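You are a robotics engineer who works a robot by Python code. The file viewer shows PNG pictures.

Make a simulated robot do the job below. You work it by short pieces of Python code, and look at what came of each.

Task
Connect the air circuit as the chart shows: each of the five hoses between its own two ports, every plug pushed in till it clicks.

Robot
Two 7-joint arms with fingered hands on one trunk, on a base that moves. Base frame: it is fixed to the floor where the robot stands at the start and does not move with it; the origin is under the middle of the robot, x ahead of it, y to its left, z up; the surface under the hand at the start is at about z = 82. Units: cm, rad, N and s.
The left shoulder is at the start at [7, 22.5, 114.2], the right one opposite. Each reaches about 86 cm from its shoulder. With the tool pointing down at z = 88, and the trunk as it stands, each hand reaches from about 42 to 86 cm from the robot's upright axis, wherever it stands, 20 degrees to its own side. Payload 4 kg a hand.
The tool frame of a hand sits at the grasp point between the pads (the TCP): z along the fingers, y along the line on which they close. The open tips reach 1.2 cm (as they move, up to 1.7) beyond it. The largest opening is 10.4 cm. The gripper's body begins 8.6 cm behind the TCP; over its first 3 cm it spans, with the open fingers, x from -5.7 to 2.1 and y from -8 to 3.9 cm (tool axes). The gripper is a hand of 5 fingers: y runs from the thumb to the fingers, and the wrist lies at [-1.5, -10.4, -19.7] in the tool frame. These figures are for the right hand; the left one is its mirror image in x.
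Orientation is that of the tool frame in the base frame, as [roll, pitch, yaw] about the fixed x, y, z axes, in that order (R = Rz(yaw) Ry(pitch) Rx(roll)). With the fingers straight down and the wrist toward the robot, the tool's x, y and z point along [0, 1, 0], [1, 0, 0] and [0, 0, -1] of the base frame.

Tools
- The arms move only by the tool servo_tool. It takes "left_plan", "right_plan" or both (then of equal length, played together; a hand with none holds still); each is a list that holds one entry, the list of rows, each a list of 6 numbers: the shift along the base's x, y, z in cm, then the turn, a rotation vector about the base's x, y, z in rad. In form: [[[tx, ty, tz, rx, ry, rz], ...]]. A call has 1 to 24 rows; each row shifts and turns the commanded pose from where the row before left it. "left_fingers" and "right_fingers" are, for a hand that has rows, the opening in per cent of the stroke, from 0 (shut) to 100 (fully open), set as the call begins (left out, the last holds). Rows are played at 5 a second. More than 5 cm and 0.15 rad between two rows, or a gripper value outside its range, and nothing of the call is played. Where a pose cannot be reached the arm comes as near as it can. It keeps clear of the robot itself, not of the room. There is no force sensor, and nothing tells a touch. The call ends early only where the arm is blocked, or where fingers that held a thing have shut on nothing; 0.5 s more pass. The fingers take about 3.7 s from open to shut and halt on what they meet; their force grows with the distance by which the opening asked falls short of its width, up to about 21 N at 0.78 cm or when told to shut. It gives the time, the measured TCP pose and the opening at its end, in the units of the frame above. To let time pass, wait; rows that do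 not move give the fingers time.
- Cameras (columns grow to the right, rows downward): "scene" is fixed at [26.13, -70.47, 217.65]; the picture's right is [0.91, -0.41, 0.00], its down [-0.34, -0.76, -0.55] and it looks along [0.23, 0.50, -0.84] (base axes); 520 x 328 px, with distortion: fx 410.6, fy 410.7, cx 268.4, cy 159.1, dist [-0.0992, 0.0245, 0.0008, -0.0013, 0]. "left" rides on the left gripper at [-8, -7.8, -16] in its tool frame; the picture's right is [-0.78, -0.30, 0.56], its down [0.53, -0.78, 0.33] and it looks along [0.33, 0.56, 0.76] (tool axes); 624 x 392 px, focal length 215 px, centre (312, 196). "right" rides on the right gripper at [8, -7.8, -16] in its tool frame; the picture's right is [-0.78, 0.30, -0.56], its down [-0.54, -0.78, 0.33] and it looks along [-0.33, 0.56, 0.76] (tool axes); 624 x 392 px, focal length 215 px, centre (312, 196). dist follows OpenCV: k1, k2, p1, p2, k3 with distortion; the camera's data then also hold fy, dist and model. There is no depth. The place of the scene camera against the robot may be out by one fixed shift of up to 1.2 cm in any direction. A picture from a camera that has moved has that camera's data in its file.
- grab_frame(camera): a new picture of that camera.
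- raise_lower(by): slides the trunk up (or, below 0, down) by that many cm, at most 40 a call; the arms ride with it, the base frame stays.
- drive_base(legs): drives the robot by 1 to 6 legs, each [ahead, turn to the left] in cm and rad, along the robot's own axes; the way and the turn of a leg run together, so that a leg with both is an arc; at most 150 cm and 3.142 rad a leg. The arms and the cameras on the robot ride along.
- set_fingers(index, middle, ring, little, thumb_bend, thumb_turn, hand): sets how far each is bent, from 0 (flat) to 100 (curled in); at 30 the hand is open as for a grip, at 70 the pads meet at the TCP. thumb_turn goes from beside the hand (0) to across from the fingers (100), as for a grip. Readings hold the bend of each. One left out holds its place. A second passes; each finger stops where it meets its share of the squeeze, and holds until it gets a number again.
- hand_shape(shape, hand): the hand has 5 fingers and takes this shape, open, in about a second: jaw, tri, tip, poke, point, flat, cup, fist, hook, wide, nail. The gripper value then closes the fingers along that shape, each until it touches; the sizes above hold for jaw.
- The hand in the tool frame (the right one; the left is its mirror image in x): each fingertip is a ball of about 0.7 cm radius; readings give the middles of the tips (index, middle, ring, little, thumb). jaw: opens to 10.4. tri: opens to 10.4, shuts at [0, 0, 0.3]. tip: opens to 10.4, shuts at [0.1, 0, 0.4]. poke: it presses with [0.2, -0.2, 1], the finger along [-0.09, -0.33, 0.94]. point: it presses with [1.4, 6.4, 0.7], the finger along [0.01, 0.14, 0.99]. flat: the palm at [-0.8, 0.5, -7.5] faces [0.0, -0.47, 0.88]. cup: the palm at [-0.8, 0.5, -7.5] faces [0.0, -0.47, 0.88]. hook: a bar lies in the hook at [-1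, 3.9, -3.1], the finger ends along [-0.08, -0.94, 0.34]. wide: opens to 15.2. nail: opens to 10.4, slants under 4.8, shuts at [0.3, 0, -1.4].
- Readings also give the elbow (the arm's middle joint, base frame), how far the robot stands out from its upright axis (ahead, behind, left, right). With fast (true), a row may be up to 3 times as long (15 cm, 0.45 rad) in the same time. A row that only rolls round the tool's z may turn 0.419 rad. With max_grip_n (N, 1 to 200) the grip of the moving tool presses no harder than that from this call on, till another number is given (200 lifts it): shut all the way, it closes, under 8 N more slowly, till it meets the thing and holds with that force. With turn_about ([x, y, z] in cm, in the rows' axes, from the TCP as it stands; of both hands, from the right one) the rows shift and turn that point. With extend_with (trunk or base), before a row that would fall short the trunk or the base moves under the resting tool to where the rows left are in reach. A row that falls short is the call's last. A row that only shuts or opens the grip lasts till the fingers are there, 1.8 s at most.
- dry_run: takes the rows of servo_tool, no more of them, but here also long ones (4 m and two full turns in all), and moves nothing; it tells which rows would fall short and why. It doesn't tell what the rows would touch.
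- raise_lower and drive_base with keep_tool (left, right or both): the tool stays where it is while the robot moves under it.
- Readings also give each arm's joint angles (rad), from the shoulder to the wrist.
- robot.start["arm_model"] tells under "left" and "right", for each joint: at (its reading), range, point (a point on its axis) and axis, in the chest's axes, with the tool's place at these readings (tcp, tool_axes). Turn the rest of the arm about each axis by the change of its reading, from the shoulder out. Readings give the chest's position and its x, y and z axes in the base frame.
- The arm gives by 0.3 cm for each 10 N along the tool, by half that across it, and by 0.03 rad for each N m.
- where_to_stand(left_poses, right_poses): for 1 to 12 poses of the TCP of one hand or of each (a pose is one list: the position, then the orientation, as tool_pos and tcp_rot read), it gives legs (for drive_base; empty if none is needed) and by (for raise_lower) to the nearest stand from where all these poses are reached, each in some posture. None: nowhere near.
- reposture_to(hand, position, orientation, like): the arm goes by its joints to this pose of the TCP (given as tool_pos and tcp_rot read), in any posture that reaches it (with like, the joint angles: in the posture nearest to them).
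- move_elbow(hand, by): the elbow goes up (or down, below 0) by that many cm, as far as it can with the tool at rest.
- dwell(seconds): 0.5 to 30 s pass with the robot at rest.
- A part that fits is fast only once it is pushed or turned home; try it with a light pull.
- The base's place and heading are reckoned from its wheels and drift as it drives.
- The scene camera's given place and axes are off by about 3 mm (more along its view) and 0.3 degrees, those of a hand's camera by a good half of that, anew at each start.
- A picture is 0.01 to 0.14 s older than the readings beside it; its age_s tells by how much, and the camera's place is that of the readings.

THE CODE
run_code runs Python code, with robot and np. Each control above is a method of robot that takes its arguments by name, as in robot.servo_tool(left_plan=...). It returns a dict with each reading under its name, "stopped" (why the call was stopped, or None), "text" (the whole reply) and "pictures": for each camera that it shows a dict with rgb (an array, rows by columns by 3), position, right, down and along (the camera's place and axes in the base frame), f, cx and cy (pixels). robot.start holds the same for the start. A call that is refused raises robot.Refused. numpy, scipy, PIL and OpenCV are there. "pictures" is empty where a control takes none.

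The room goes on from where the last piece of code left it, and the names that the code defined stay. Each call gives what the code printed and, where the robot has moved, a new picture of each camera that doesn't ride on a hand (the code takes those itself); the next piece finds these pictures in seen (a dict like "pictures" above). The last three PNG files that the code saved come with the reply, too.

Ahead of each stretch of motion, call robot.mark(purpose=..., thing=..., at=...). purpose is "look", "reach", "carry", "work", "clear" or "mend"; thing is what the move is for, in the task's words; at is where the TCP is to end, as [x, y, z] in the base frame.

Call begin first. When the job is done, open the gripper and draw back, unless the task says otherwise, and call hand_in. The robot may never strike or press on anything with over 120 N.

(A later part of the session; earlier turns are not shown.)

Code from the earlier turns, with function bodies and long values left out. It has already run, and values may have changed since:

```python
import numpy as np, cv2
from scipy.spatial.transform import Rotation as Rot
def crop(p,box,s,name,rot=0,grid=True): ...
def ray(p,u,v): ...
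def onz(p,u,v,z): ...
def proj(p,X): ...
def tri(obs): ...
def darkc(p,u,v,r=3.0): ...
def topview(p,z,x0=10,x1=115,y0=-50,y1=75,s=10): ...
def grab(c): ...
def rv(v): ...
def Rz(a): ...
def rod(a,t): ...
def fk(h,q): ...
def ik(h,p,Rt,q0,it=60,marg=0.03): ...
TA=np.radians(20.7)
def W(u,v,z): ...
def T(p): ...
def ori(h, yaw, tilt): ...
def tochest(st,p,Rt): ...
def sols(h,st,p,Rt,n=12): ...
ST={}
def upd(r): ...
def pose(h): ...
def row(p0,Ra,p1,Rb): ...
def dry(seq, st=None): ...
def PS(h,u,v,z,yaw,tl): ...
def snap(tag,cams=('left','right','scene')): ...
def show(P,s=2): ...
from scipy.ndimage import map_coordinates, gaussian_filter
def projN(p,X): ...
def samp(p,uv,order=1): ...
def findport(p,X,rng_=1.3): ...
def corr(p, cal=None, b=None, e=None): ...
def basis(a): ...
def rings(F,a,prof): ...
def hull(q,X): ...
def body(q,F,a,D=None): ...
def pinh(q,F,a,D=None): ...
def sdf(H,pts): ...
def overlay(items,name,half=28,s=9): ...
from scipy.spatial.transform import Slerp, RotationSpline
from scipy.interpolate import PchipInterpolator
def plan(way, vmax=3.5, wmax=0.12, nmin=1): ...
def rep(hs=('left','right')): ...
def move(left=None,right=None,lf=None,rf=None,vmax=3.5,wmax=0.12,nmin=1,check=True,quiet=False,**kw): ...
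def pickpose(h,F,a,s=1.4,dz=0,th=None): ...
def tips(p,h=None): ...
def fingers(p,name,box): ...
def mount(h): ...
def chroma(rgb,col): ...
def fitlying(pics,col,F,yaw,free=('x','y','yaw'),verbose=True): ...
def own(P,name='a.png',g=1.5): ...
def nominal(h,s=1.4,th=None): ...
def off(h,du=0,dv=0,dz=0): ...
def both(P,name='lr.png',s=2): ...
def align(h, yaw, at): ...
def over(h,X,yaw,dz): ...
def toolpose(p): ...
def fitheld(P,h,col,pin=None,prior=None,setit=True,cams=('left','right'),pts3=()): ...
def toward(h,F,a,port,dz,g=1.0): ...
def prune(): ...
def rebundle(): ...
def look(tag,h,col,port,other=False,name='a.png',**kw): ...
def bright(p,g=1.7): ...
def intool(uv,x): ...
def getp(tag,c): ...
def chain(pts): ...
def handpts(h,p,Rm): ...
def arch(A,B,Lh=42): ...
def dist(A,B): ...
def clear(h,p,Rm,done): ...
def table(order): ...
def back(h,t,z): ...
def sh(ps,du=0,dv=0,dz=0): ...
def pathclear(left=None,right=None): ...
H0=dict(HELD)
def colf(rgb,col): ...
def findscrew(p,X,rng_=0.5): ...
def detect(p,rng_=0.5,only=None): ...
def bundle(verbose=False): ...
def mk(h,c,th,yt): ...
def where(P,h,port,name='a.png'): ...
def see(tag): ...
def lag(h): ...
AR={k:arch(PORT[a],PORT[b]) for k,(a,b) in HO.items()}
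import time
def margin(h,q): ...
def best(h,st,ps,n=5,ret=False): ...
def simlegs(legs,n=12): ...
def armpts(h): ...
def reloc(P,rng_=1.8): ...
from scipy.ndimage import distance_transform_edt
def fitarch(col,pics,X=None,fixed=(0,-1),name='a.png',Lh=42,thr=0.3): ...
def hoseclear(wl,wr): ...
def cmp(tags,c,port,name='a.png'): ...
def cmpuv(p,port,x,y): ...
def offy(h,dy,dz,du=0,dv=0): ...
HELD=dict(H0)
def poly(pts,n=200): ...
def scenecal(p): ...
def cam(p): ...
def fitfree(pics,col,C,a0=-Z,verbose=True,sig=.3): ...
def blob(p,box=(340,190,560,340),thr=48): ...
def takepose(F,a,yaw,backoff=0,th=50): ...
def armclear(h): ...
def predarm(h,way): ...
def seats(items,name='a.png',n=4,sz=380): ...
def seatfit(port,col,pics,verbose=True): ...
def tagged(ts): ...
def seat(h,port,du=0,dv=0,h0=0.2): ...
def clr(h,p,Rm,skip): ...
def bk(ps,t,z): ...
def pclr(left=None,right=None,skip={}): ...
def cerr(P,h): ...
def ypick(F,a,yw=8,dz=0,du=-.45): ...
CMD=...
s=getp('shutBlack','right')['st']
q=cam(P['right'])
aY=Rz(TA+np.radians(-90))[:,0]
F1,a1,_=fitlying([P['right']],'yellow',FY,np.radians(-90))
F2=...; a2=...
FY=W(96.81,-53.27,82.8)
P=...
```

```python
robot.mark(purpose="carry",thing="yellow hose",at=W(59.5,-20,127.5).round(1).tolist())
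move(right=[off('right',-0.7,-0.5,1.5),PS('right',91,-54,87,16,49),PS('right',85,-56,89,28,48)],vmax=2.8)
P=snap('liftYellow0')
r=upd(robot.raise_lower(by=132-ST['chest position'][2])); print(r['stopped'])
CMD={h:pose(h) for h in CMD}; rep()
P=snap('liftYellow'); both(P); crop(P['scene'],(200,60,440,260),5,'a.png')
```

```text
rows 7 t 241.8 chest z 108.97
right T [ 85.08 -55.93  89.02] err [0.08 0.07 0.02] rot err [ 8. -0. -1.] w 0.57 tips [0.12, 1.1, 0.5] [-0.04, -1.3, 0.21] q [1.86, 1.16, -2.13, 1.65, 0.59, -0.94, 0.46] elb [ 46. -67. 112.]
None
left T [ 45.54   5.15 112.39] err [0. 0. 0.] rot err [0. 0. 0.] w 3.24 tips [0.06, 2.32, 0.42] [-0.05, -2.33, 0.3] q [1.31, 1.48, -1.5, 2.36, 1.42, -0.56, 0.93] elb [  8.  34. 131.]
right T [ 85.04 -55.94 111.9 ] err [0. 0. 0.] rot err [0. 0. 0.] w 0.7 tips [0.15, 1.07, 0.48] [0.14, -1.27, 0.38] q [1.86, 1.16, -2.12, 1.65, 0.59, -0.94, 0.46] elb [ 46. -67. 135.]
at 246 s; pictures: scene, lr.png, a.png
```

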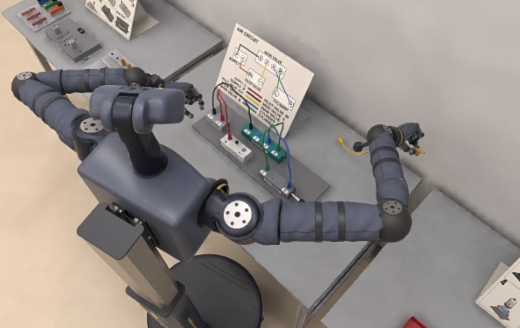

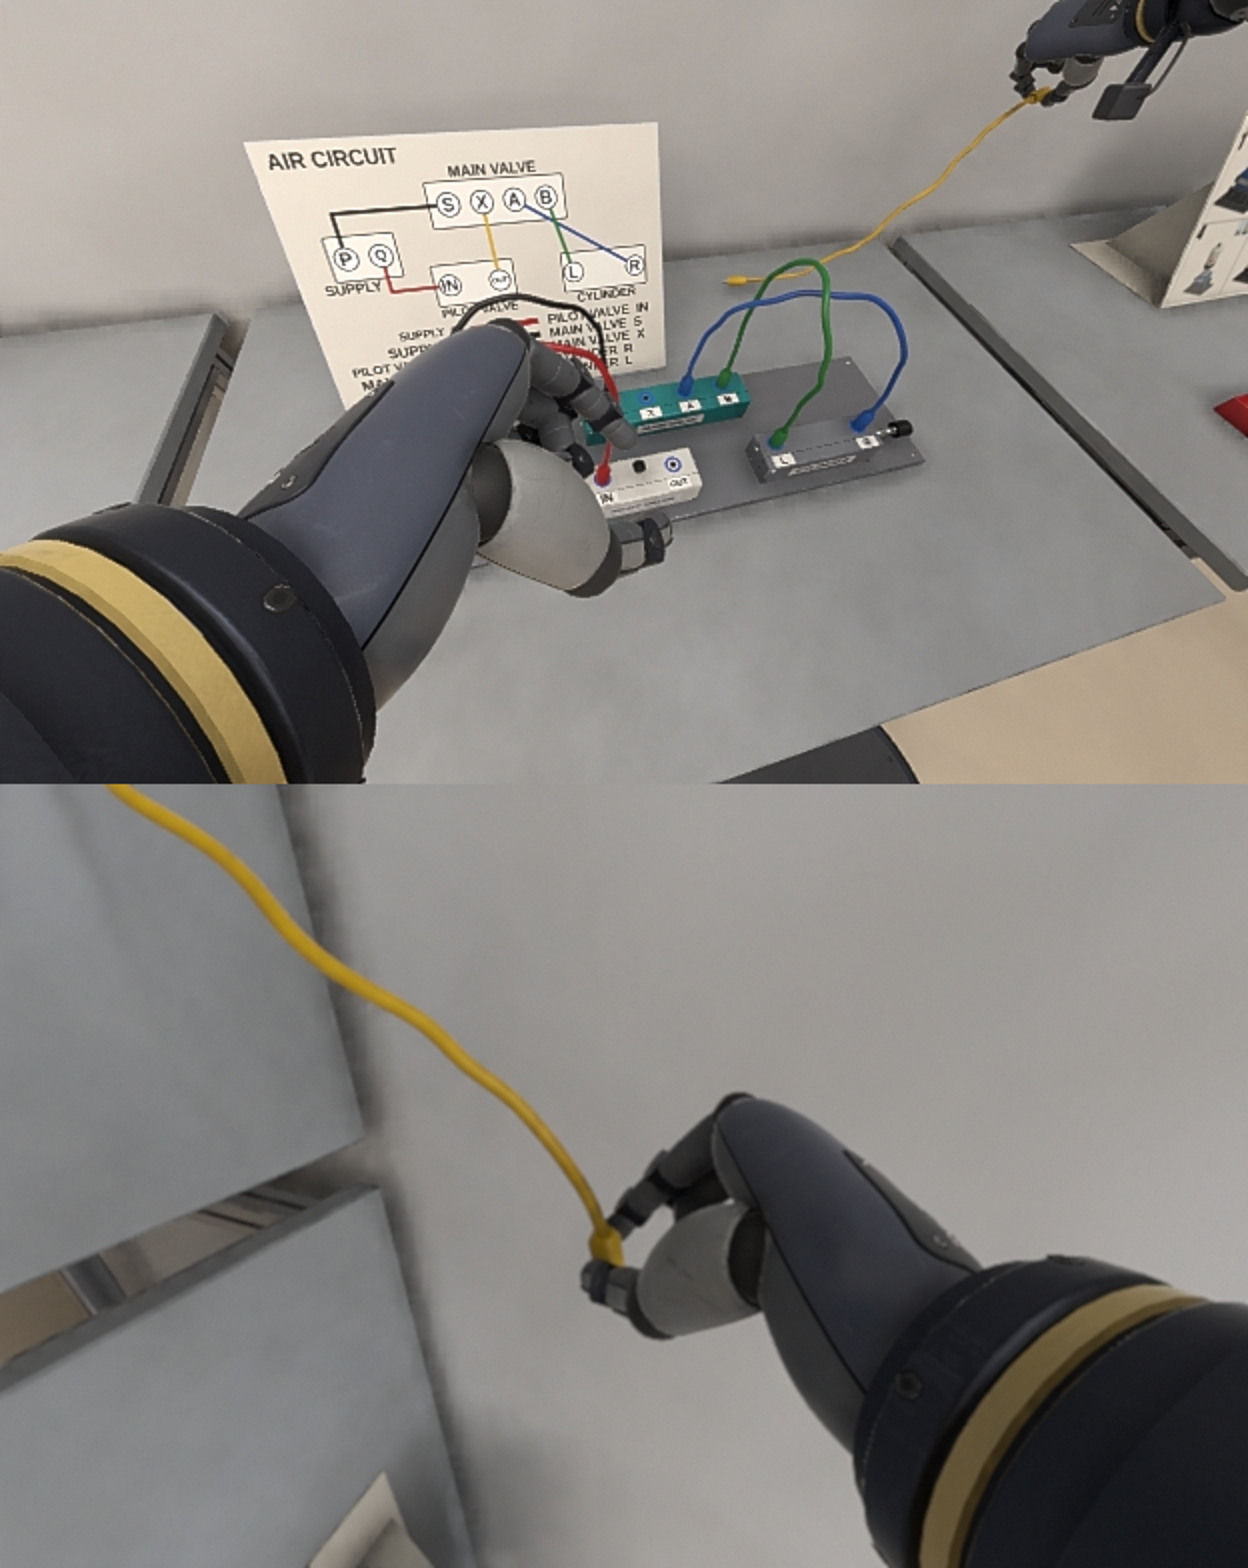

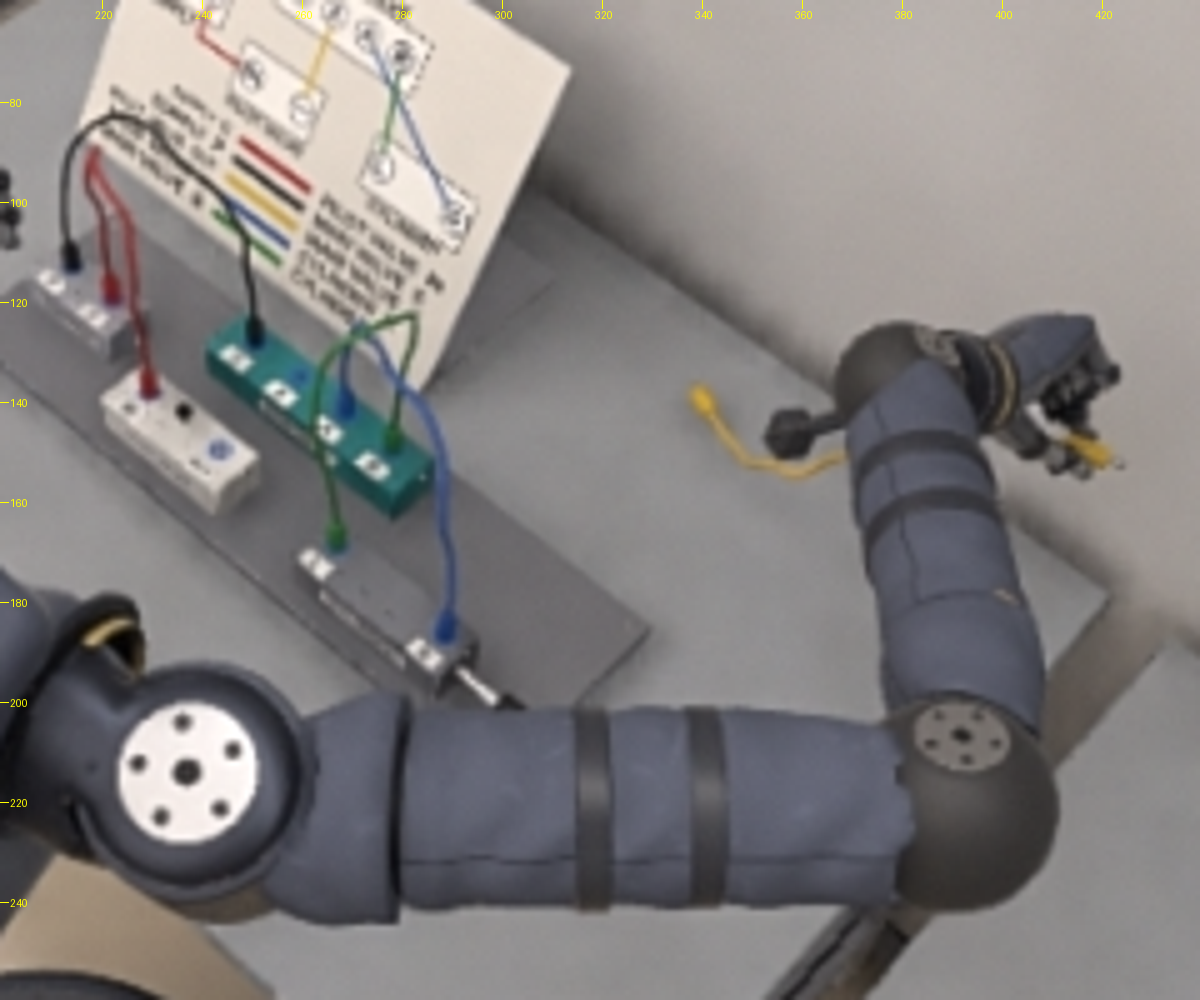

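```python
detect(P['left']); rebundle()
HELD['right']=H0['right']; F,a=fitheld(P,'right','yellow'); overlay([(P['left'],F,a),(P['right'],F,a)],'a.png')
for c in ('green','blue'): AR[c]=fitarch(c,[P['left'],getp('reB','left'),getp('reB','right'),getp('relP','right'),P['scene']],name='b.png')
for c in ('red',): AR[c]=fitarch(c,[getp('preYellow','left'),P['scene'],getp('reB5','left'),getp('reB5','right')],name='c.png')
for th in (70,60,50,40,30):
    HELD['left']=mk('left',[-.05,-.05,.33],th,0)
    print('th',th,[(y,)+tuple(float(x) for x in clr('left',*over('left','X',y,-1.4),'X')[:2]) for y in (50,60,70,75,80,85,90,100)])
HELD['left']=H0['left']
print('right OUT',[(y,)+tuple(float(x) for x in clr('right',*over('right','OUT',y,-1.4),'OUT')[:2]) for y in (-70,-60,-50,-40,-30,-20,-10)])
print('left OUT',[(y,)+tuple(float(x) for x in clr('left',*over('left','OUT',y,-1.4),'OUT')[:2]) for y in (20,30,40,50,60,70,80)])
print('right X',[(y,)+tuple(float(x) for x in clr('right',*over('right','X',y,-1.4),'X')) for y in (-100,-90,-80,-70,-60,-50,-40,20,30,40,50,60,70,80,90)])
```

```text
right in tool: centre [ 0.2  -0.17  0.17] theta 45.2 ytilt -9.8 | tip [ 85.92 -58.59 111.81] lean deg [ 17.8 -54.4] off [-0.07  0.38] rms 0.07
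th 70 [(50, 1.2, -0.3), (60, 1.2, 0.3), (70, 1.0, 0.4), (75, 0.9, -0.0), (80, 0.9, -1.2), (85, 0.9, -2.3), (90, 0.9, -3.1), (100, 0.7, -3.5)]
th 60 [(50, 0.8, -0.4), (60, 1.0, 0.1), (70, 0.9, 0.4), (75, 0.8, 0.5), (80, 0.9, 0.7), (85, 0.9, -0.6), (90, 0.9, -1.8), (100, 0.6, -3.8)]
th 50 [(50, 0.5, -0.5), (60, 0.7, 0.0), (70, 0.8, 0.4), (75, 0.8, 0.7), (80, 0.8, 1.0), (85, 0.9, 1.2), (90, 1.0, -0.0), (100, 0.6, -2.6)]
th 40 [(50, 0.1, -0.7), (60, 0.3, -0.0), (70, 0.4, 0.5), (75, 0.5, 1.0), (80, 0.1, 1.4), (85, 0.1, 1.1), (90, 0.4, 0.4), (100, 0.6, -0.8)]
th 30 [(50, -1.2, -1.0), (60, -0.7, -0.1), (70, -0.4, 0.5), (75, -0.6, 1.0), (80, -1.1, 1.4), (85, -1.2, 1.6), (90, -0.4, 1.0), (100, 0.7, -1.1)]
right OUT [(-70, 1.1, 5.0), (-60, 1.3, 5.6), (-50, 1.6, 5.7), (-40, 1.8, 4.4), (-30, 2.1, 3.2), (-20, 2.1, 1.8), (-10, 1.6, 1.1)]
left OUT [(20, -0.1, -0.9), (30, 0.3, -0.9), (40, 0.4, -0.3), (50, 0.6, 0.7), (60, 0.3, 1.5), (70, 0.2, 2.4), (80, 0.3, 3.2)]
right X [(-100, 0.4, -1.4, 1.5), (-90, 0.9, -2.9, 1.2), (-80, 0.9, -1.2, 0.9), (-70, 0.8, -1.6, 0.8), (-60, 0.8, -0.8, 0.8), (-50, 0.7, 0.2, 0.7), (-40, 0.2, -0.0, 0.2), (20, -0.6, -1.1, -0.6), (30, 0.2, -1.4, 0.2), (40, -0.4, -1.5, -0.4), (50, -0.7, -1.0, -0.7), (60, -0.6, -1.1, -0.6), (70, -0.2, -0.3, -0.2), (80, 0.4, 0.7, 0.4), (90, 0.9, 1.4, 0.7)]
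at 246 s; pictures: a.png, b.png, c.png
```

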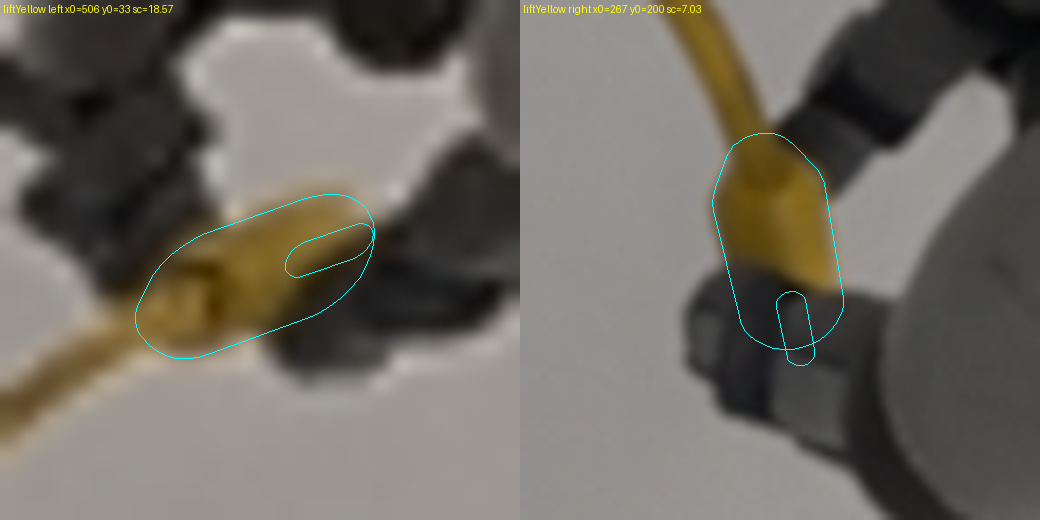

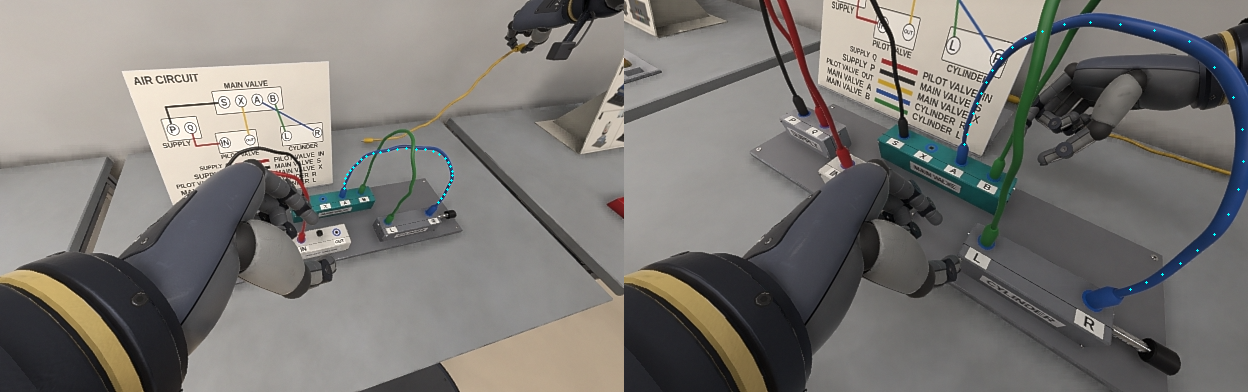

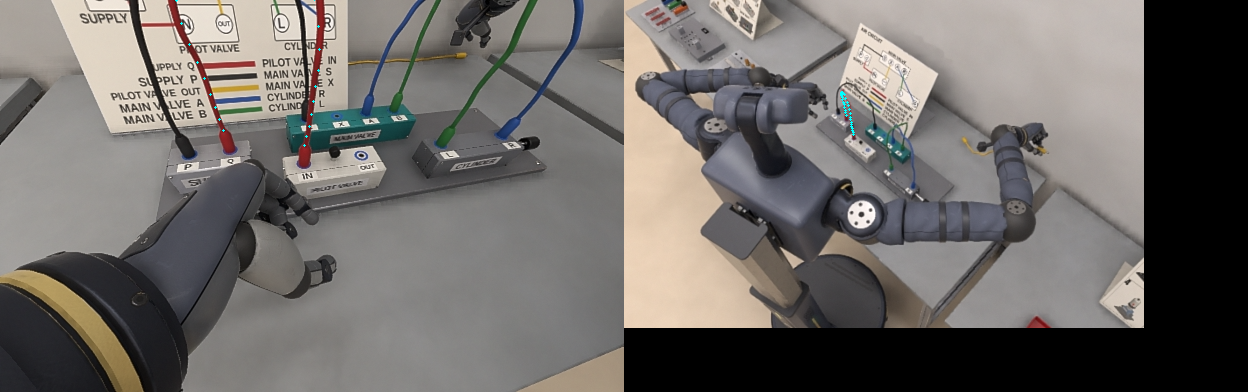

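```python
RAMP=1
def plan(way,vmax=3.5,wmax=0.12,nmin=1):
    K=len(next(iter(way.values()))); full={h:[CMD[h]]+list(l) for h,l in way.items()}
    seg=[max(max(np.linalg.norm(f[k+1][0]-f[k][0])/vmax,Rot.from_matrix(f[k+1][1]@f[k][1].T).magnitude()/wmax) for f in full.values())+1e-3 for k in range(K)]
    t=np.r_[0,np.cumsum(seg)]; n=max(nmin,int(np.ceil(t[-1]+ (RAMP if t[-1]>1.5 else 0))))
    while True:
        w=np.ones(n)
        if n>=3: i=np.arange(n); w=np.minimum(np.minimum(i+1,n-i)/(RAMP+1),1)
        s=np.r_[0,np.cumsum(w)]; s=np.clip(s/s[-1]*t[-1],0,t[-1]); out={}
        for h,f in full.items():
            Pp=PchipInterpolator(t,np.array([a[0] for a in f]))(s); Rs=Slerp(t,Rot.from_matrix([a[1] for a in f]))(s).as_matrix()
            out[h]=[row(Pp[i],Rs[i],Pp[i+1],Rs[i+1]) for i in range(n)]
        A=np.concatenate([np.array(v) for v in out.values()])
        if np.linalg.norm(A[:,:3],axis=1).max()<4.9 and np.linalg.norm(A[:,3:],axis=1).max()<0.148: return out
        n+=1
for yr,tl in ((60,44),(52,44),(45,44)):
    d=np.radians(yr+87.5); tc=np.array([49.5,-7])-14.6*np.array([np.cos(d),np.sin(d)])
    wr=[PS('right',76,-57,119,50,47),PS('right',66,-52,125,70,46),PS('right',62,-36,130,68,45),PS('right',*tc,131,yr,tl)]
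    print(yr,tc,dry({'right':wr})[:200]); predarm('right',wr)
for yl in (55,65,75):
    wl=[PS('left',45,4,108,15,-40),PS('left',44,2,102,30,-40),PS('left',43,-1,96,yl-15,-40),bk(PS('left',49.5,-7,92,yl,-40),8,0)]
    print(yl,dry({'left':wl+[PS('left',49.5,-7,92,yl,-40),PS('left',58,-4,94,80,-40),over('left','X',80,1),over('left','X',80,-2.3)]})[:200]); predarm('left',wl)
```

```text
60 [ 61.814 -14.845] every row is in reach
right fingertips at the last pose, as now bent (base frame): [[63.6, 9.0, 130.8], [59.7, 8.4, 135.9], [60.4, 8.0, 137.6], [60.8, 7.8, 138.8], [63.1, 6.7, 130.9]]
right arm clearance [32.  33.6 35.2 36.8 38.3 39.6 40.7 41.4 41.4 41.4 41.4 41.4 41.4 41.4 41.4 41.4 41.4 41.4 41.4 41.4 41.4 41.4 41.3 40.7 40.3 39.8 39.2 38.7 38.2
 37.7 37.4 37.1 37. ] elbow [ 51. -48. 150.] q [ 2.22  0.46 -1.74  2.09  1.17 -1.42  0.65]
52 [ 60.602 -16.482] every row is in reach
right fingertips at the last pose, as now bent (base frame): [[63.1, 7.0, 130.8], [59.2, 6.9, 135.9], [59.8, 6.5, 137.6], [60.3, 6.1, 138.8], [62.4, 4.7, 130.9]]
right arm clearance [32.  33.6 35.2 36.8 38.3 39.7 40.8 41.4 41.4 41.4 41.4 41.4 41.4 41.4 41.4 41.4 41.4 41.4 41.4 41.4 41.4 41.4 41.1 40.6 40.2 39.6 39.  38.5 38.1
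 37.8 37.6 37.5] elbow [ 51. -47. 151.] q [ 2.24  0.42 -1.75  2.1   1.21 -1.55  0.77]
45 [ 59.364 -17.764] every row is in reach
right fingertips at the last pose, as now bent (base frame): [[62.6, 5.3, 130.8], [58.6, 5.7, 135.9], [59.2, 5.2, 137.6], [59.6, 4.8, 138.8], [61.5, 3.2, 130.9]]
right arm clearance [32.  33.6 35.3 36.9 38.4 39.8 40.9 41.4 41.4 41.4 41.4 41.4 41.4 41.4 41.4 41.4 41.4 41.4 41.4 41.4 41.4 41.4 40.9 40.4 39.9 39.3 38.8 38.4 38.1
 38.  38. ] elbow [ 50. -46. 152.] q [ 2.26  0.39 -1.75  2.11  1.26 -1.65  0.88]
55 every row is in reach
left fingertips at the last pose, as now bent (base frame): [[62.8, 22.4, 87.6], [59.5, 19.0, 91.1], [57.7, 18.4, 90.7], [56.5, 18.0, 90.5], [63.6, 17.8, 87.7]]
left arm clearance [27.  26.6 26.4 26.3 26.4 26.5 26.6 26.7 26.8 26.9 27.  27.1 27.2] elbow [ 17.  26. 111.] q [ 0.51  0.83 -1.65  2.31 -0.46 -1.5   2.6 ]
65 every row is in reach
left fingertips at the last pose, as now bent (base frame): [[62.8, 22.4, 87.6], [59.5, 19.0, 91.1], [57.7, 18.4, 90.7], [56.5, 18.0, 90.5], [63.6, 17.8, 87.7]]
left arm clearance [27.  26.6 26.4 26.3 26.4 26.5 26.7 27.  27.2 27.5 27.8 28.2 28.2] elbow [ 18.  23. 108.] q [ 0.46  0.68 -1.64  2.28 -0.49 -1.75  2.65]
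75 left hand would fall short: row 3 (row 3: joint 4 at its end (1 is at the shoulder); short by 5.9 cm and 0.454 rad; another posture of the arm reaches the last pose; with extend_with the robot looks f
left arm clearance [27.  26.6 26.3 26.3 26.4 26.5 26.7 27.  27.3 27.5 27.7 27.9 28.1 27.3 27. ] elbow [ 19.  19. 105.] q [ 0.42  0.53 -1.62  2.23 -0.5  -1.96  2.71]
at 248 s; pictures: scene
```

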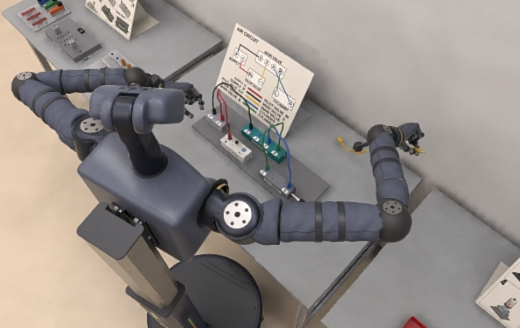

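```python
yr=42; d=np.radians(yr+87.5); tc=np.array([49,-7.5])-14.6*np.array([np.cos(d),np.sin(d)])
wr=[PS('right',76,-57,119,48,47),PS('right',65.5,-52,125,62,46),PS('right',60,-37,130,58,45),PS('right',*tc,131,yr,44)]
wl=[PS('left',45,4,108,15,-40),PS('left',44.5,2,102,28,-40),PS('left',43.5,-0.5,96,44,-40),bk(PS('left',49.5,-7,92,58,-40),8,0)]
RAMP=4; print(len(plan({'left':wl,'right':wr},3.1,.12)['left']))
robot.mark(purpose="carry",thing="yellow hose",at=wr[-1][0].round(1).tolist())
try: move(left=wl,right=wr,lf=42,vmax=3.1)
finally: RAMP=1
P=snap('hangY'); both(P); crop(P['scene'],(180,40,400,240),5,'a.png')
```

```text
24
rows 24 t 253.0 chest z 132.0
left T [42.59 -2.82 92.04] err [-0.12 -0.06  0.04] rot err [-4. -6. -4.] w 4.36 tips [0.04, 2.9, 0.39] [0.03, -2.99, 0.24] q [0.47, 0.79, -1.63, 2.31, -0.48, -1.56, 2.61] elb [ 17.  26. 110.]
right T [ 58.27 -18.77 131.18] err [-0.02 -0.    0.18] rot err [-4. -4.  2.] w 0.66 tips [0.07, 1.17, 0.48] [0.05, -1.28, 0.33] q [2.26, 0.39, -1.73, 2.13, 1.29, -1.71, 0.92] elb [ 50. -46. 152.]
at 254 s; pictures: scene, lr.png, a.png
```

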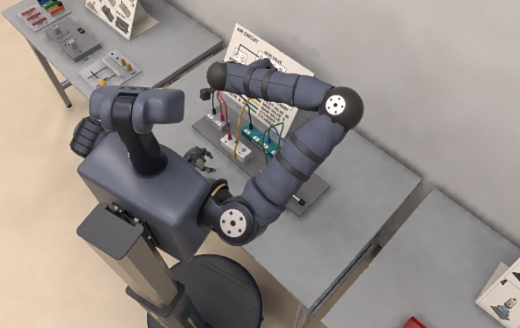

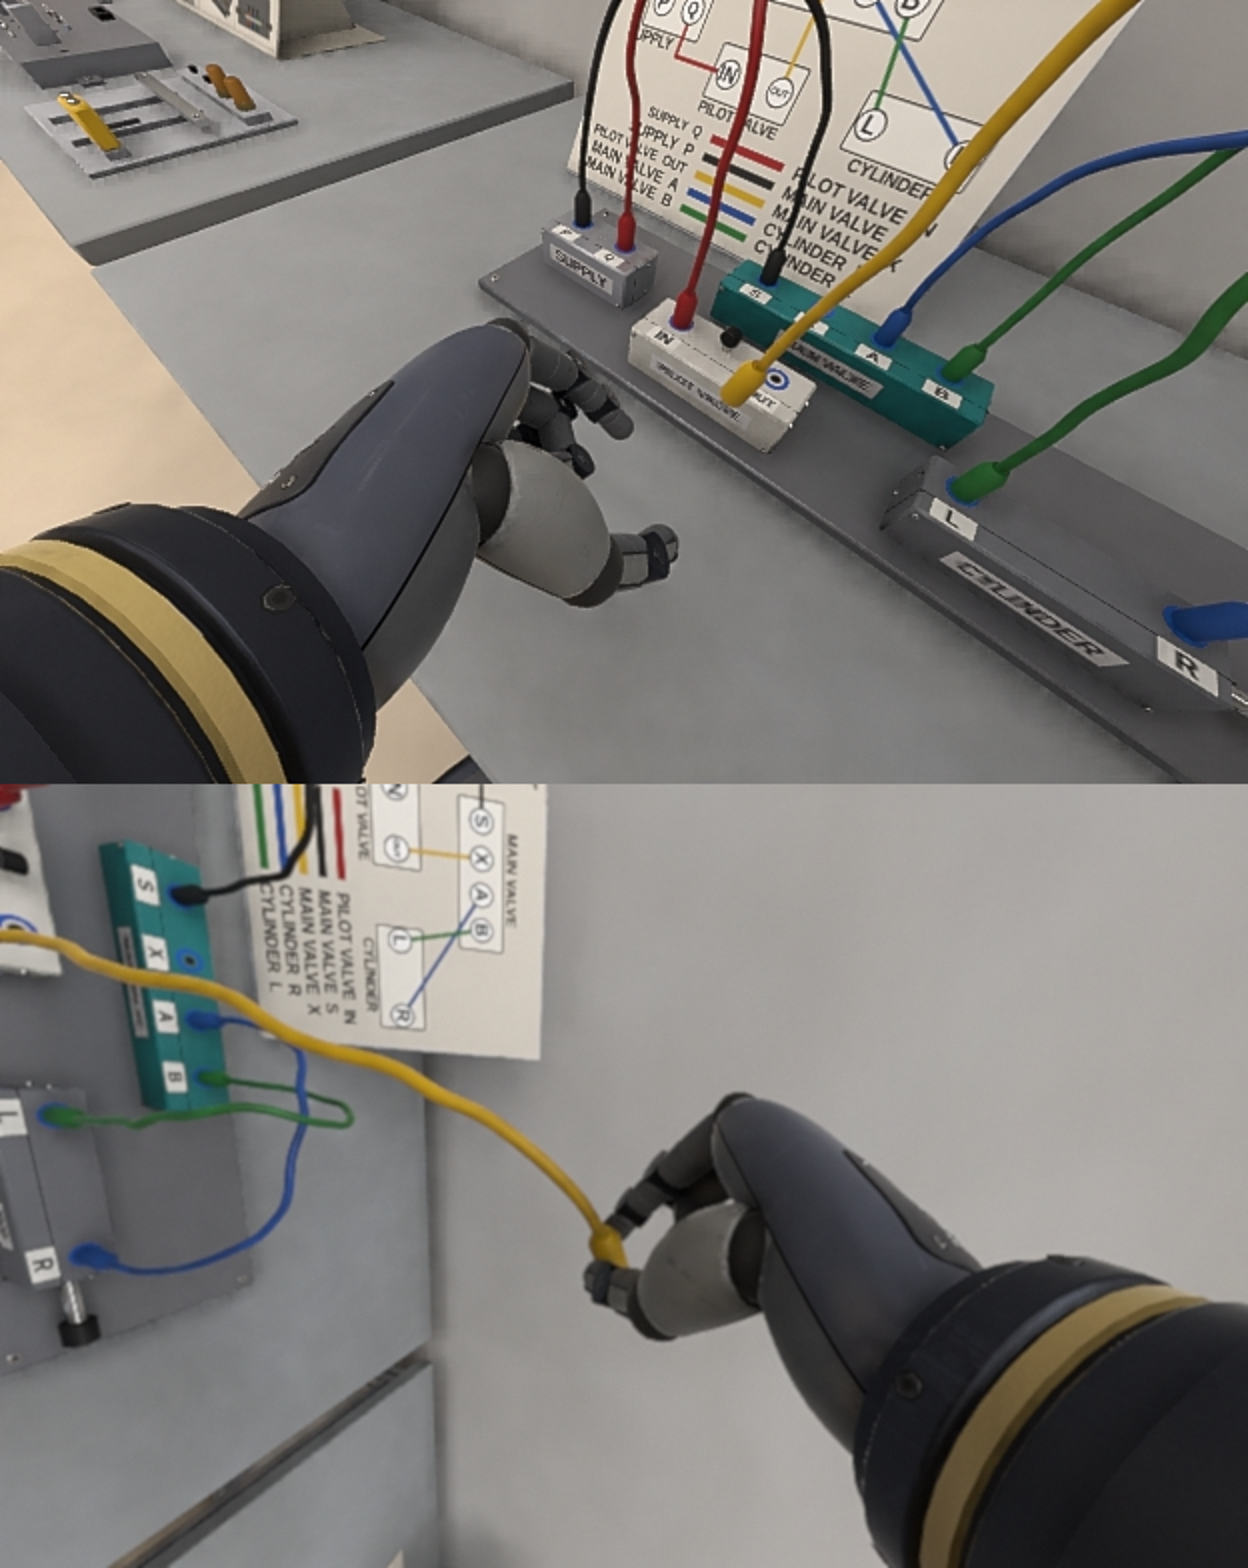

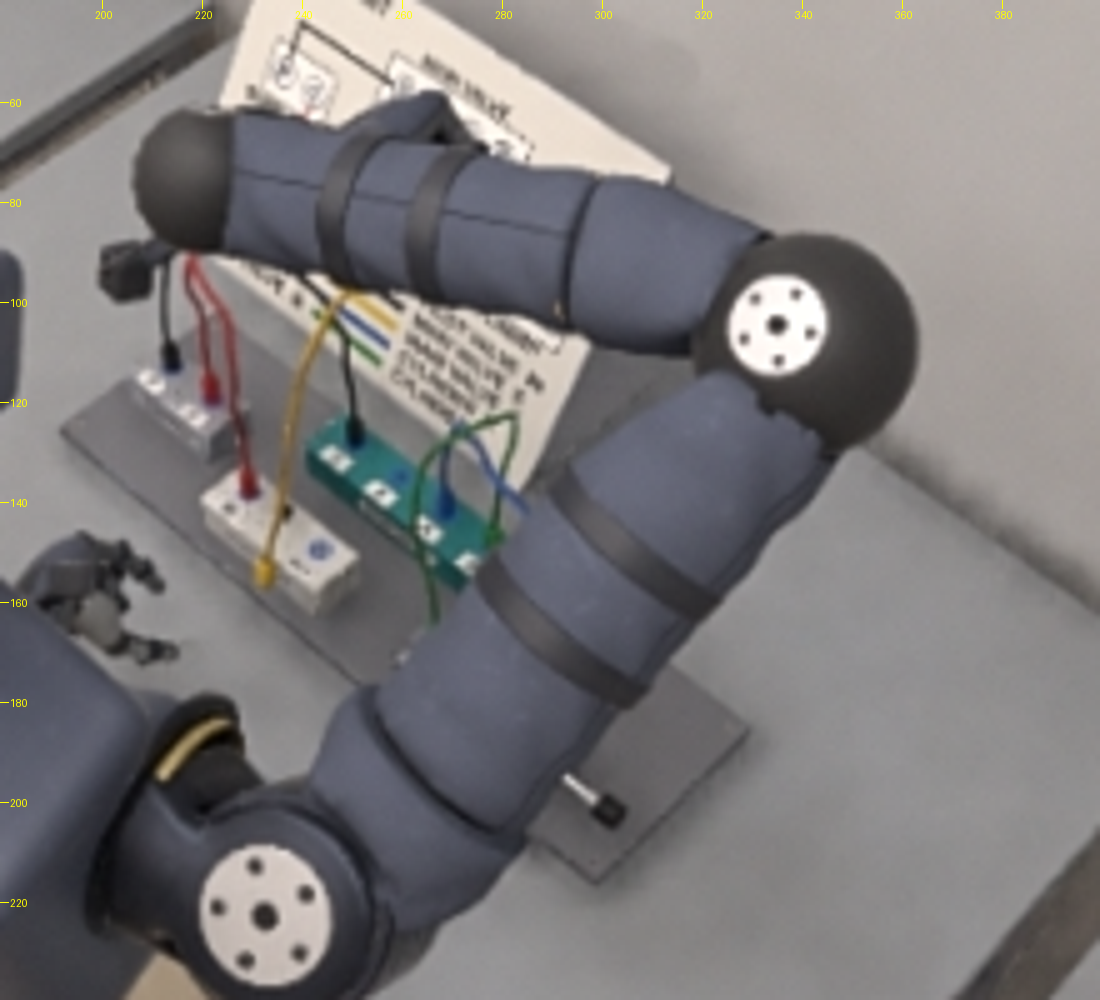

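```python
def yb(p,uv,r):
    m=(chroma(p['rgb'],'yellow')>0.3).astype('u1'); D=gaussian_filter(distance_transform_edt(m),1.2); x0,y0=int(uv[0]-r),int(uv[1]-r); S=D[y0:y0+2*r,x0:x0+2*r]; k=S>0.8*S.max(); ys,xs=np.nonzero(k); return np.array([xs.mean()+x0,ys.mean()+y0])
for i in range(8):
    P=snap('hY',('left','scene')); print(yb(P['left'],(370,192),45).round(1),yb(P['scene'],(232,154),14).round(1)); time.sleep(.15)
```

```text
[413.3 230.8] [242.  161.3]
[413.6 231.2] [242.  161.3]
[413.6 231.5] [242.  161.5]
[413.6 231.9] [242.  161.5]
[413.6 232. ] [242.3 162. ]
[413.8 235.2] [242.5 162.5]
[414. 236.] [242.7 163.6]
[414. 236.] [242.8 163.8]
at 261 s; pictures: none, as the robot has not moved
```

```python
P=snap('hY2'); both(P); crop(P['scene'],(180,80,320,220),7,'a.png')
```

```text
at 265 s; pictures: lr.png, a.png
```

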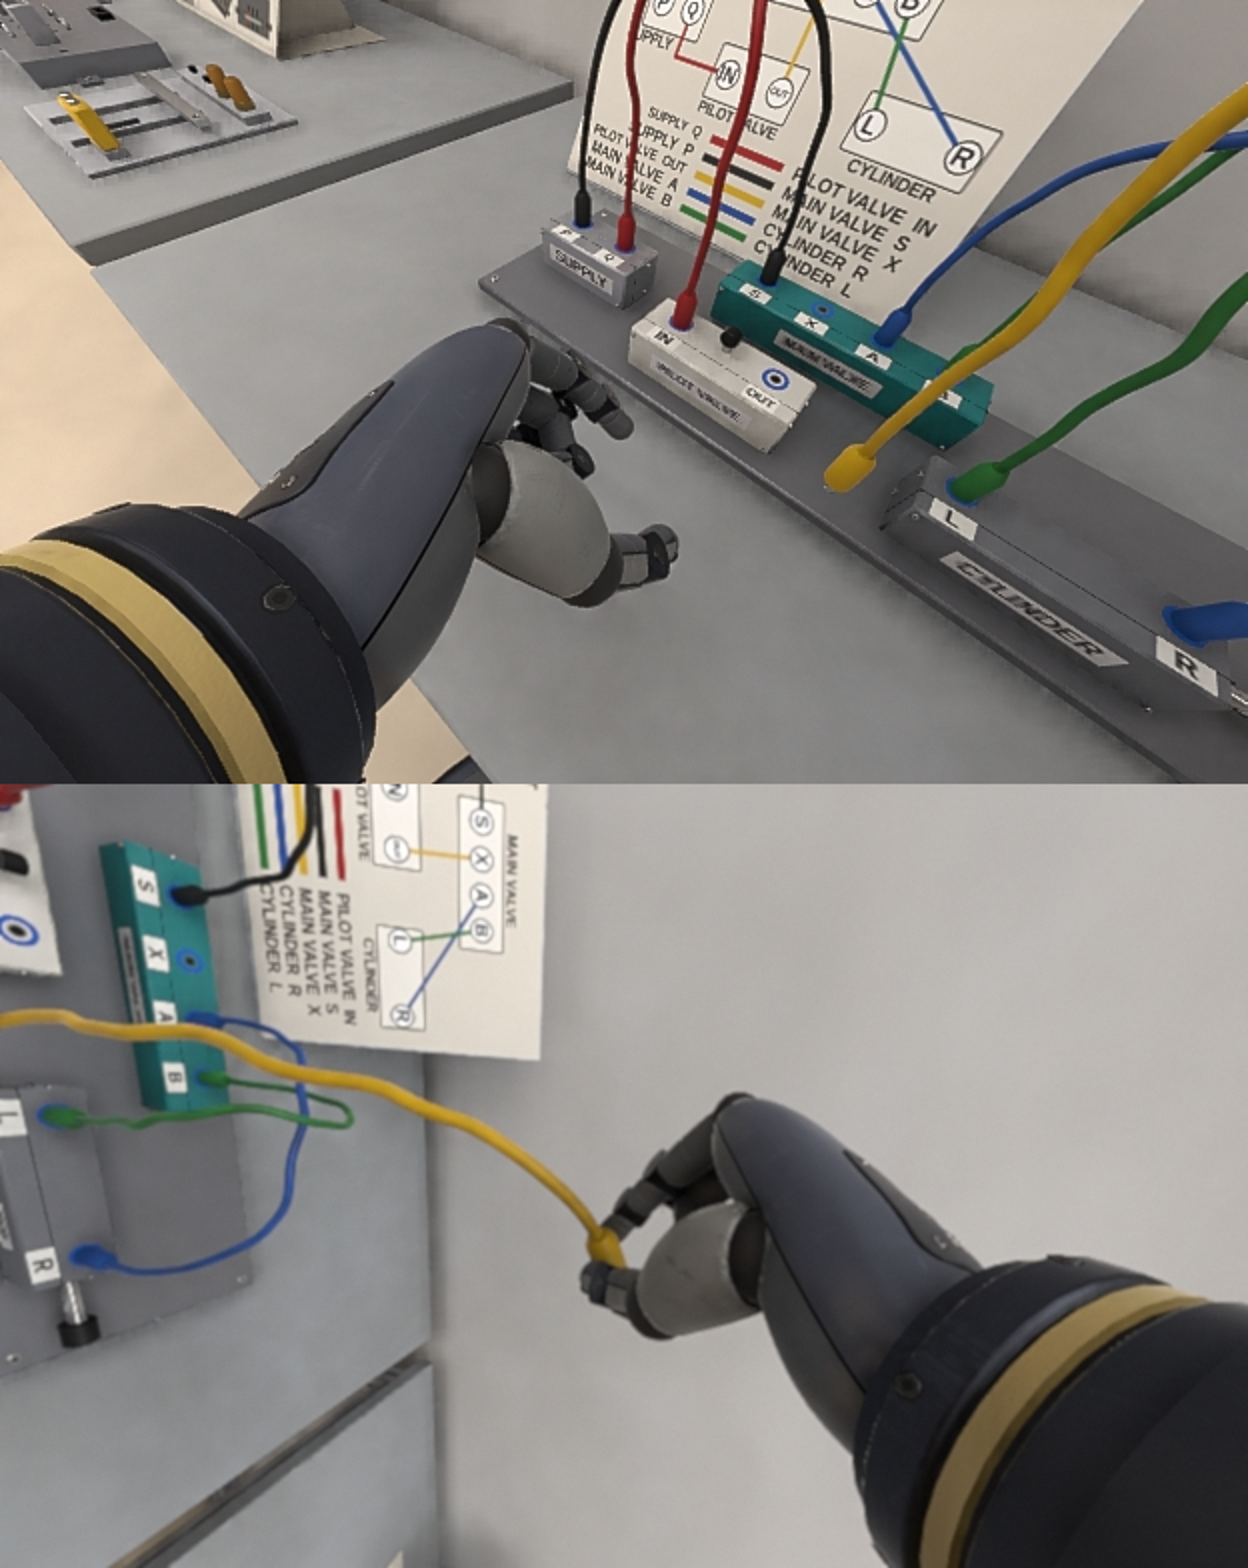

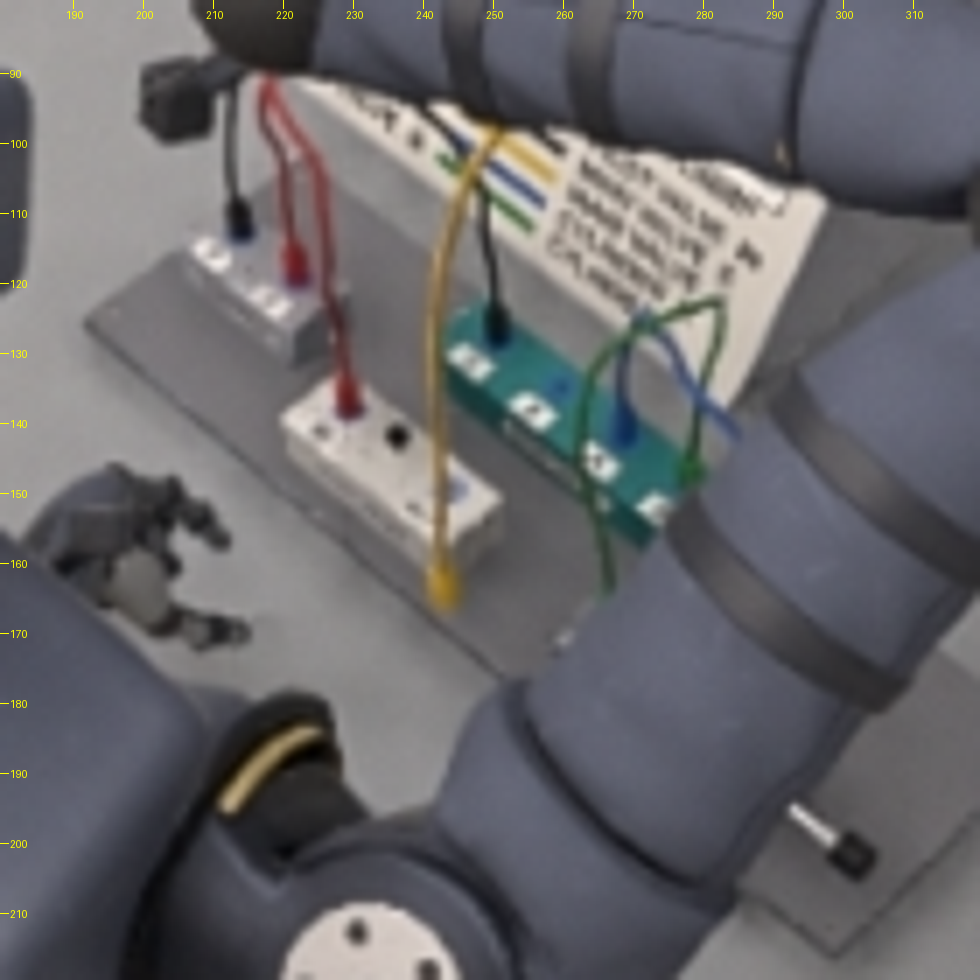

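```python
for i in range(4):
    P=snap('hY3',('left','scene')); ul=yb(P['left'],(424,234),40); us=yb(P['scene'],(242,163),14); print(ul.round(1),us.round(1)); time.sleep(.1*i)
detect(P['left']); rebundle()
C,e=tri([(cam(P['left']),*ul),(cam(P['scene']),*us)]); print(T(C),e)
Fh,ah=fitfree([P['left'],P['scene']],'yellow',C); overlay([(P['left'],Fh,ah),(P['scene'],Fh,ah)],'a.png')
for y in (56,60,64): print(y,dry({'left':[takepose(Fh,ah,y,3.0,th=53),takepose(Fh,ah,y,0,th=53)]})[:100])
```

```text
[425.6 234.3] [243.  163.5]
[425.7 234.3] [243.  163.5]
[425.8 234.4] [243.  163.5]
[426.1 234.4] [243.  163.5]
[ 51.133 -10.406  90.716] [array([ 0.03, -0.1 ]), array([0.02, 0.02])]
centre [ 51.17 -10.4   90.69] lean [ 1.2 -1.4] off [-0.28 -0.21] rms 0.08
56 every row is in reach
left fingertips at the last pose, as now bent (base frame): [[52.3, 11.2, 90.6
60 every row is in reach
left fingertips at the last pose, as now bent (base frame): [[52.1, 11.3, 90.6
64 every row is in reach
left fingertips at the last pose, as now bent (base frame): [[51.9, 11.3, 90.6
at 271 s; pictures: scene, a.png
```

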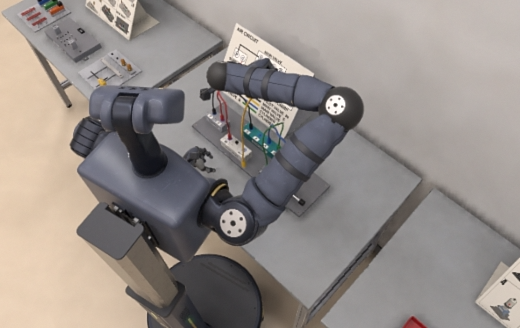

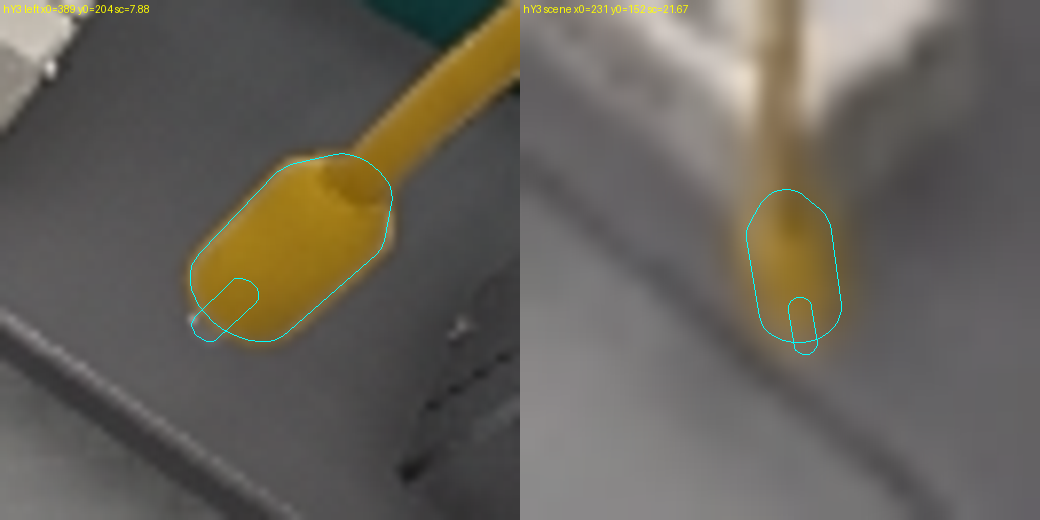

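```python
tk=takepose(Fh,ah,62,0,th=52)
robot.mark(purpose="reach",thing="free plug of the yellow hose",at=tk[0].round(1).tolist())
move(left=[takepose(Fh,ah,62,3.5,th=52),tk],lf=30,vmax=2.4)
P=snap('takeY'); detect(P['left']); rebundle()
F2,a2=fitfree([P['left'],P['scene']],'yellow',Fh-1.5*ah); F3,a3=fitfree([P['left'],getp('hY3','left'),P['scene']],'yellow',Fh-1.5*ah)
tp,tR=toolpose(P['left']); print('in tool',(tR.T@(F2-1.5*a2-tp)).round(2),(tR.T@(F3-1.5*a3-tp)).round(2), 'shift',T(F2-1.5*a2-tp-tR@np.array([-.05,-.05,.33])).round(2))
HELD['left']=mk('left',[-.05,-.05,.33],52,0)
overlay([(P['left'],F2,a2),(P['scene'],F2,a2,tips(P['left']))],'a.png'); own(P,'b.png',g=1.7)
```

```text
rows 6 t 273.1 chest z 131.94
left T [ 50.84 -10.26  91.01] err [-0.13 -0.02  0.1 ] rot err [-1. -5. -7.] w 3.02 tips [-0.04, 2.15, 0.41] [0.02, -2.29, 0.28] q [0.54, 0.42, -1.53, 2.03, -0.35, -1.66, 2.54] elb [ 24.  17. 105.]
centre [ 51.21 -10.3   91.11] lean [ 0.2 -2.7] off [ 0.05 -0.22] rms 0.1
centre [ 51.15 -10.36  90.87] lean [ 2.7 -1. ] off [ 0.11 -0.33 -0.23] rms 0.15
in tool [-0.29  0.07  0.23] [-0.12 -0.02  0.4 ] shift [0.16 0.05 0.23]
at 274 s; pictures: scene, a.png, b.png
```

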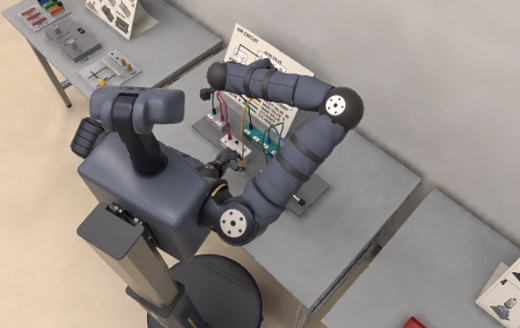

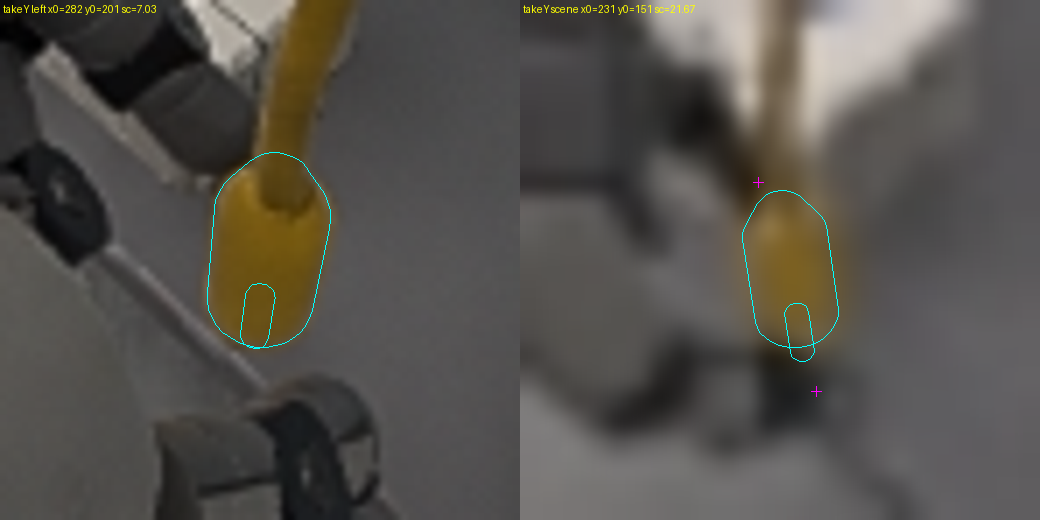

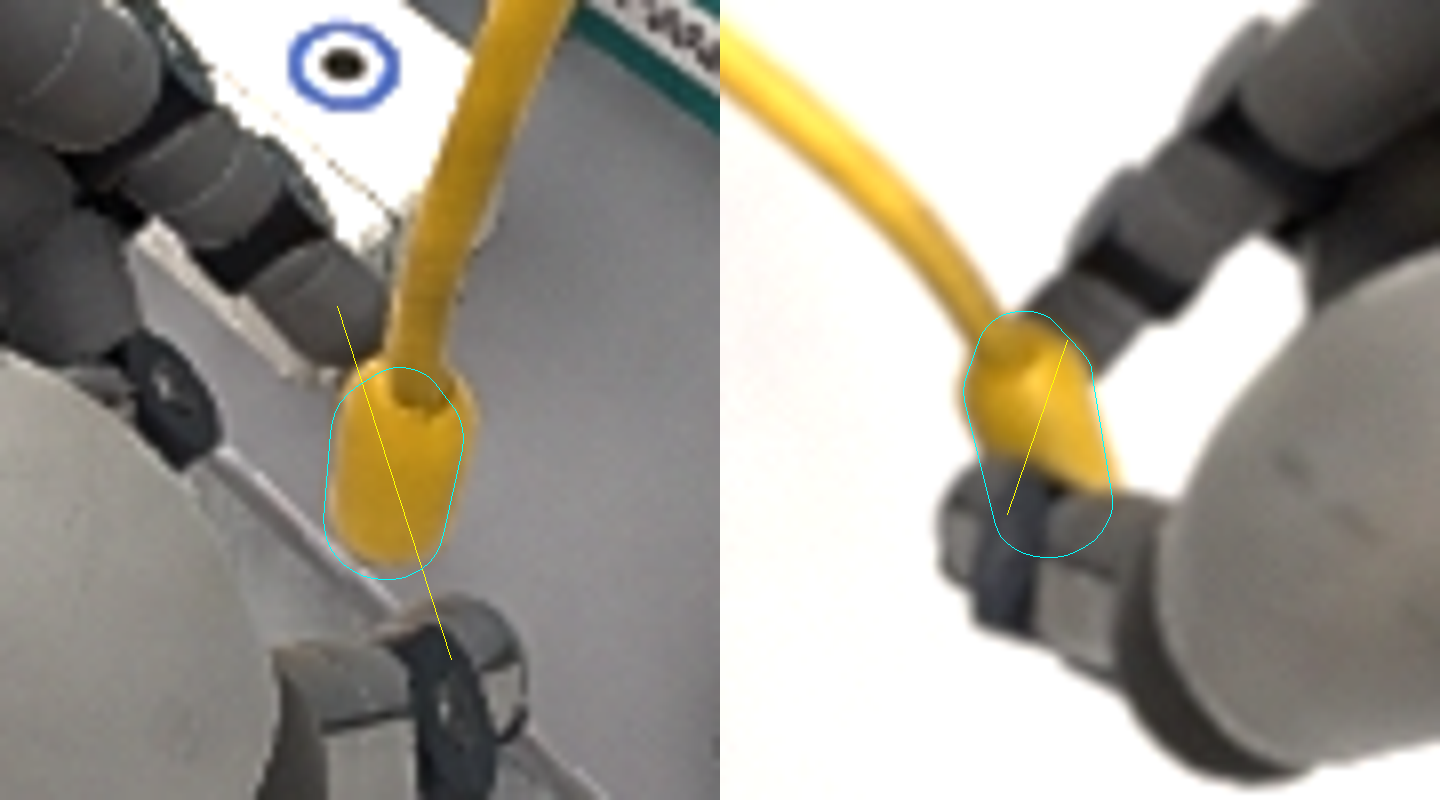

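```python
move(left=off('left',.16,.03,.1),lf=0,nmin=4)
P=snap('tookY'); detect(P['left']); detect(P['right']); rebundle()
F2,a2=fitheld(P,'left','yellow',cams=('left',),setit=False)
own(P,'b.png',g=1.7); crop(P['scene'],(215,140,270,190),14,'a.png')
```

```text
STOPPED stopped in row 4 (left hand): the held thing left the tool; the commanded pose is now the measured one
left T [ 51.08 -10.17  91.09] err [-0.05  0.04  0.08] rot err [-1. -5. -8.] w 0.0 tips [-0.08, 0.74, 0.45] [0.01, -0.61, 0.35] q [0.54, 0.42, -1.53, 2.02, -0.35, -1.66, 2.54] elb [ 24.  17. 105.]
Traceback (most recent call last):
  File "code139", line 1, in <module>
    move(left=off('left',.16,.03,.1),lf=0,nmin=4)
    ~~~~^^^^^^^^^^^^^^^^^^^^^^^^^^^^^^^^^^^^^^^^^
  File "code12", line 42, in move
    raise RuntimeError('stopped')
RuntimeError: stopped
at 276 s; pictures: scene
```

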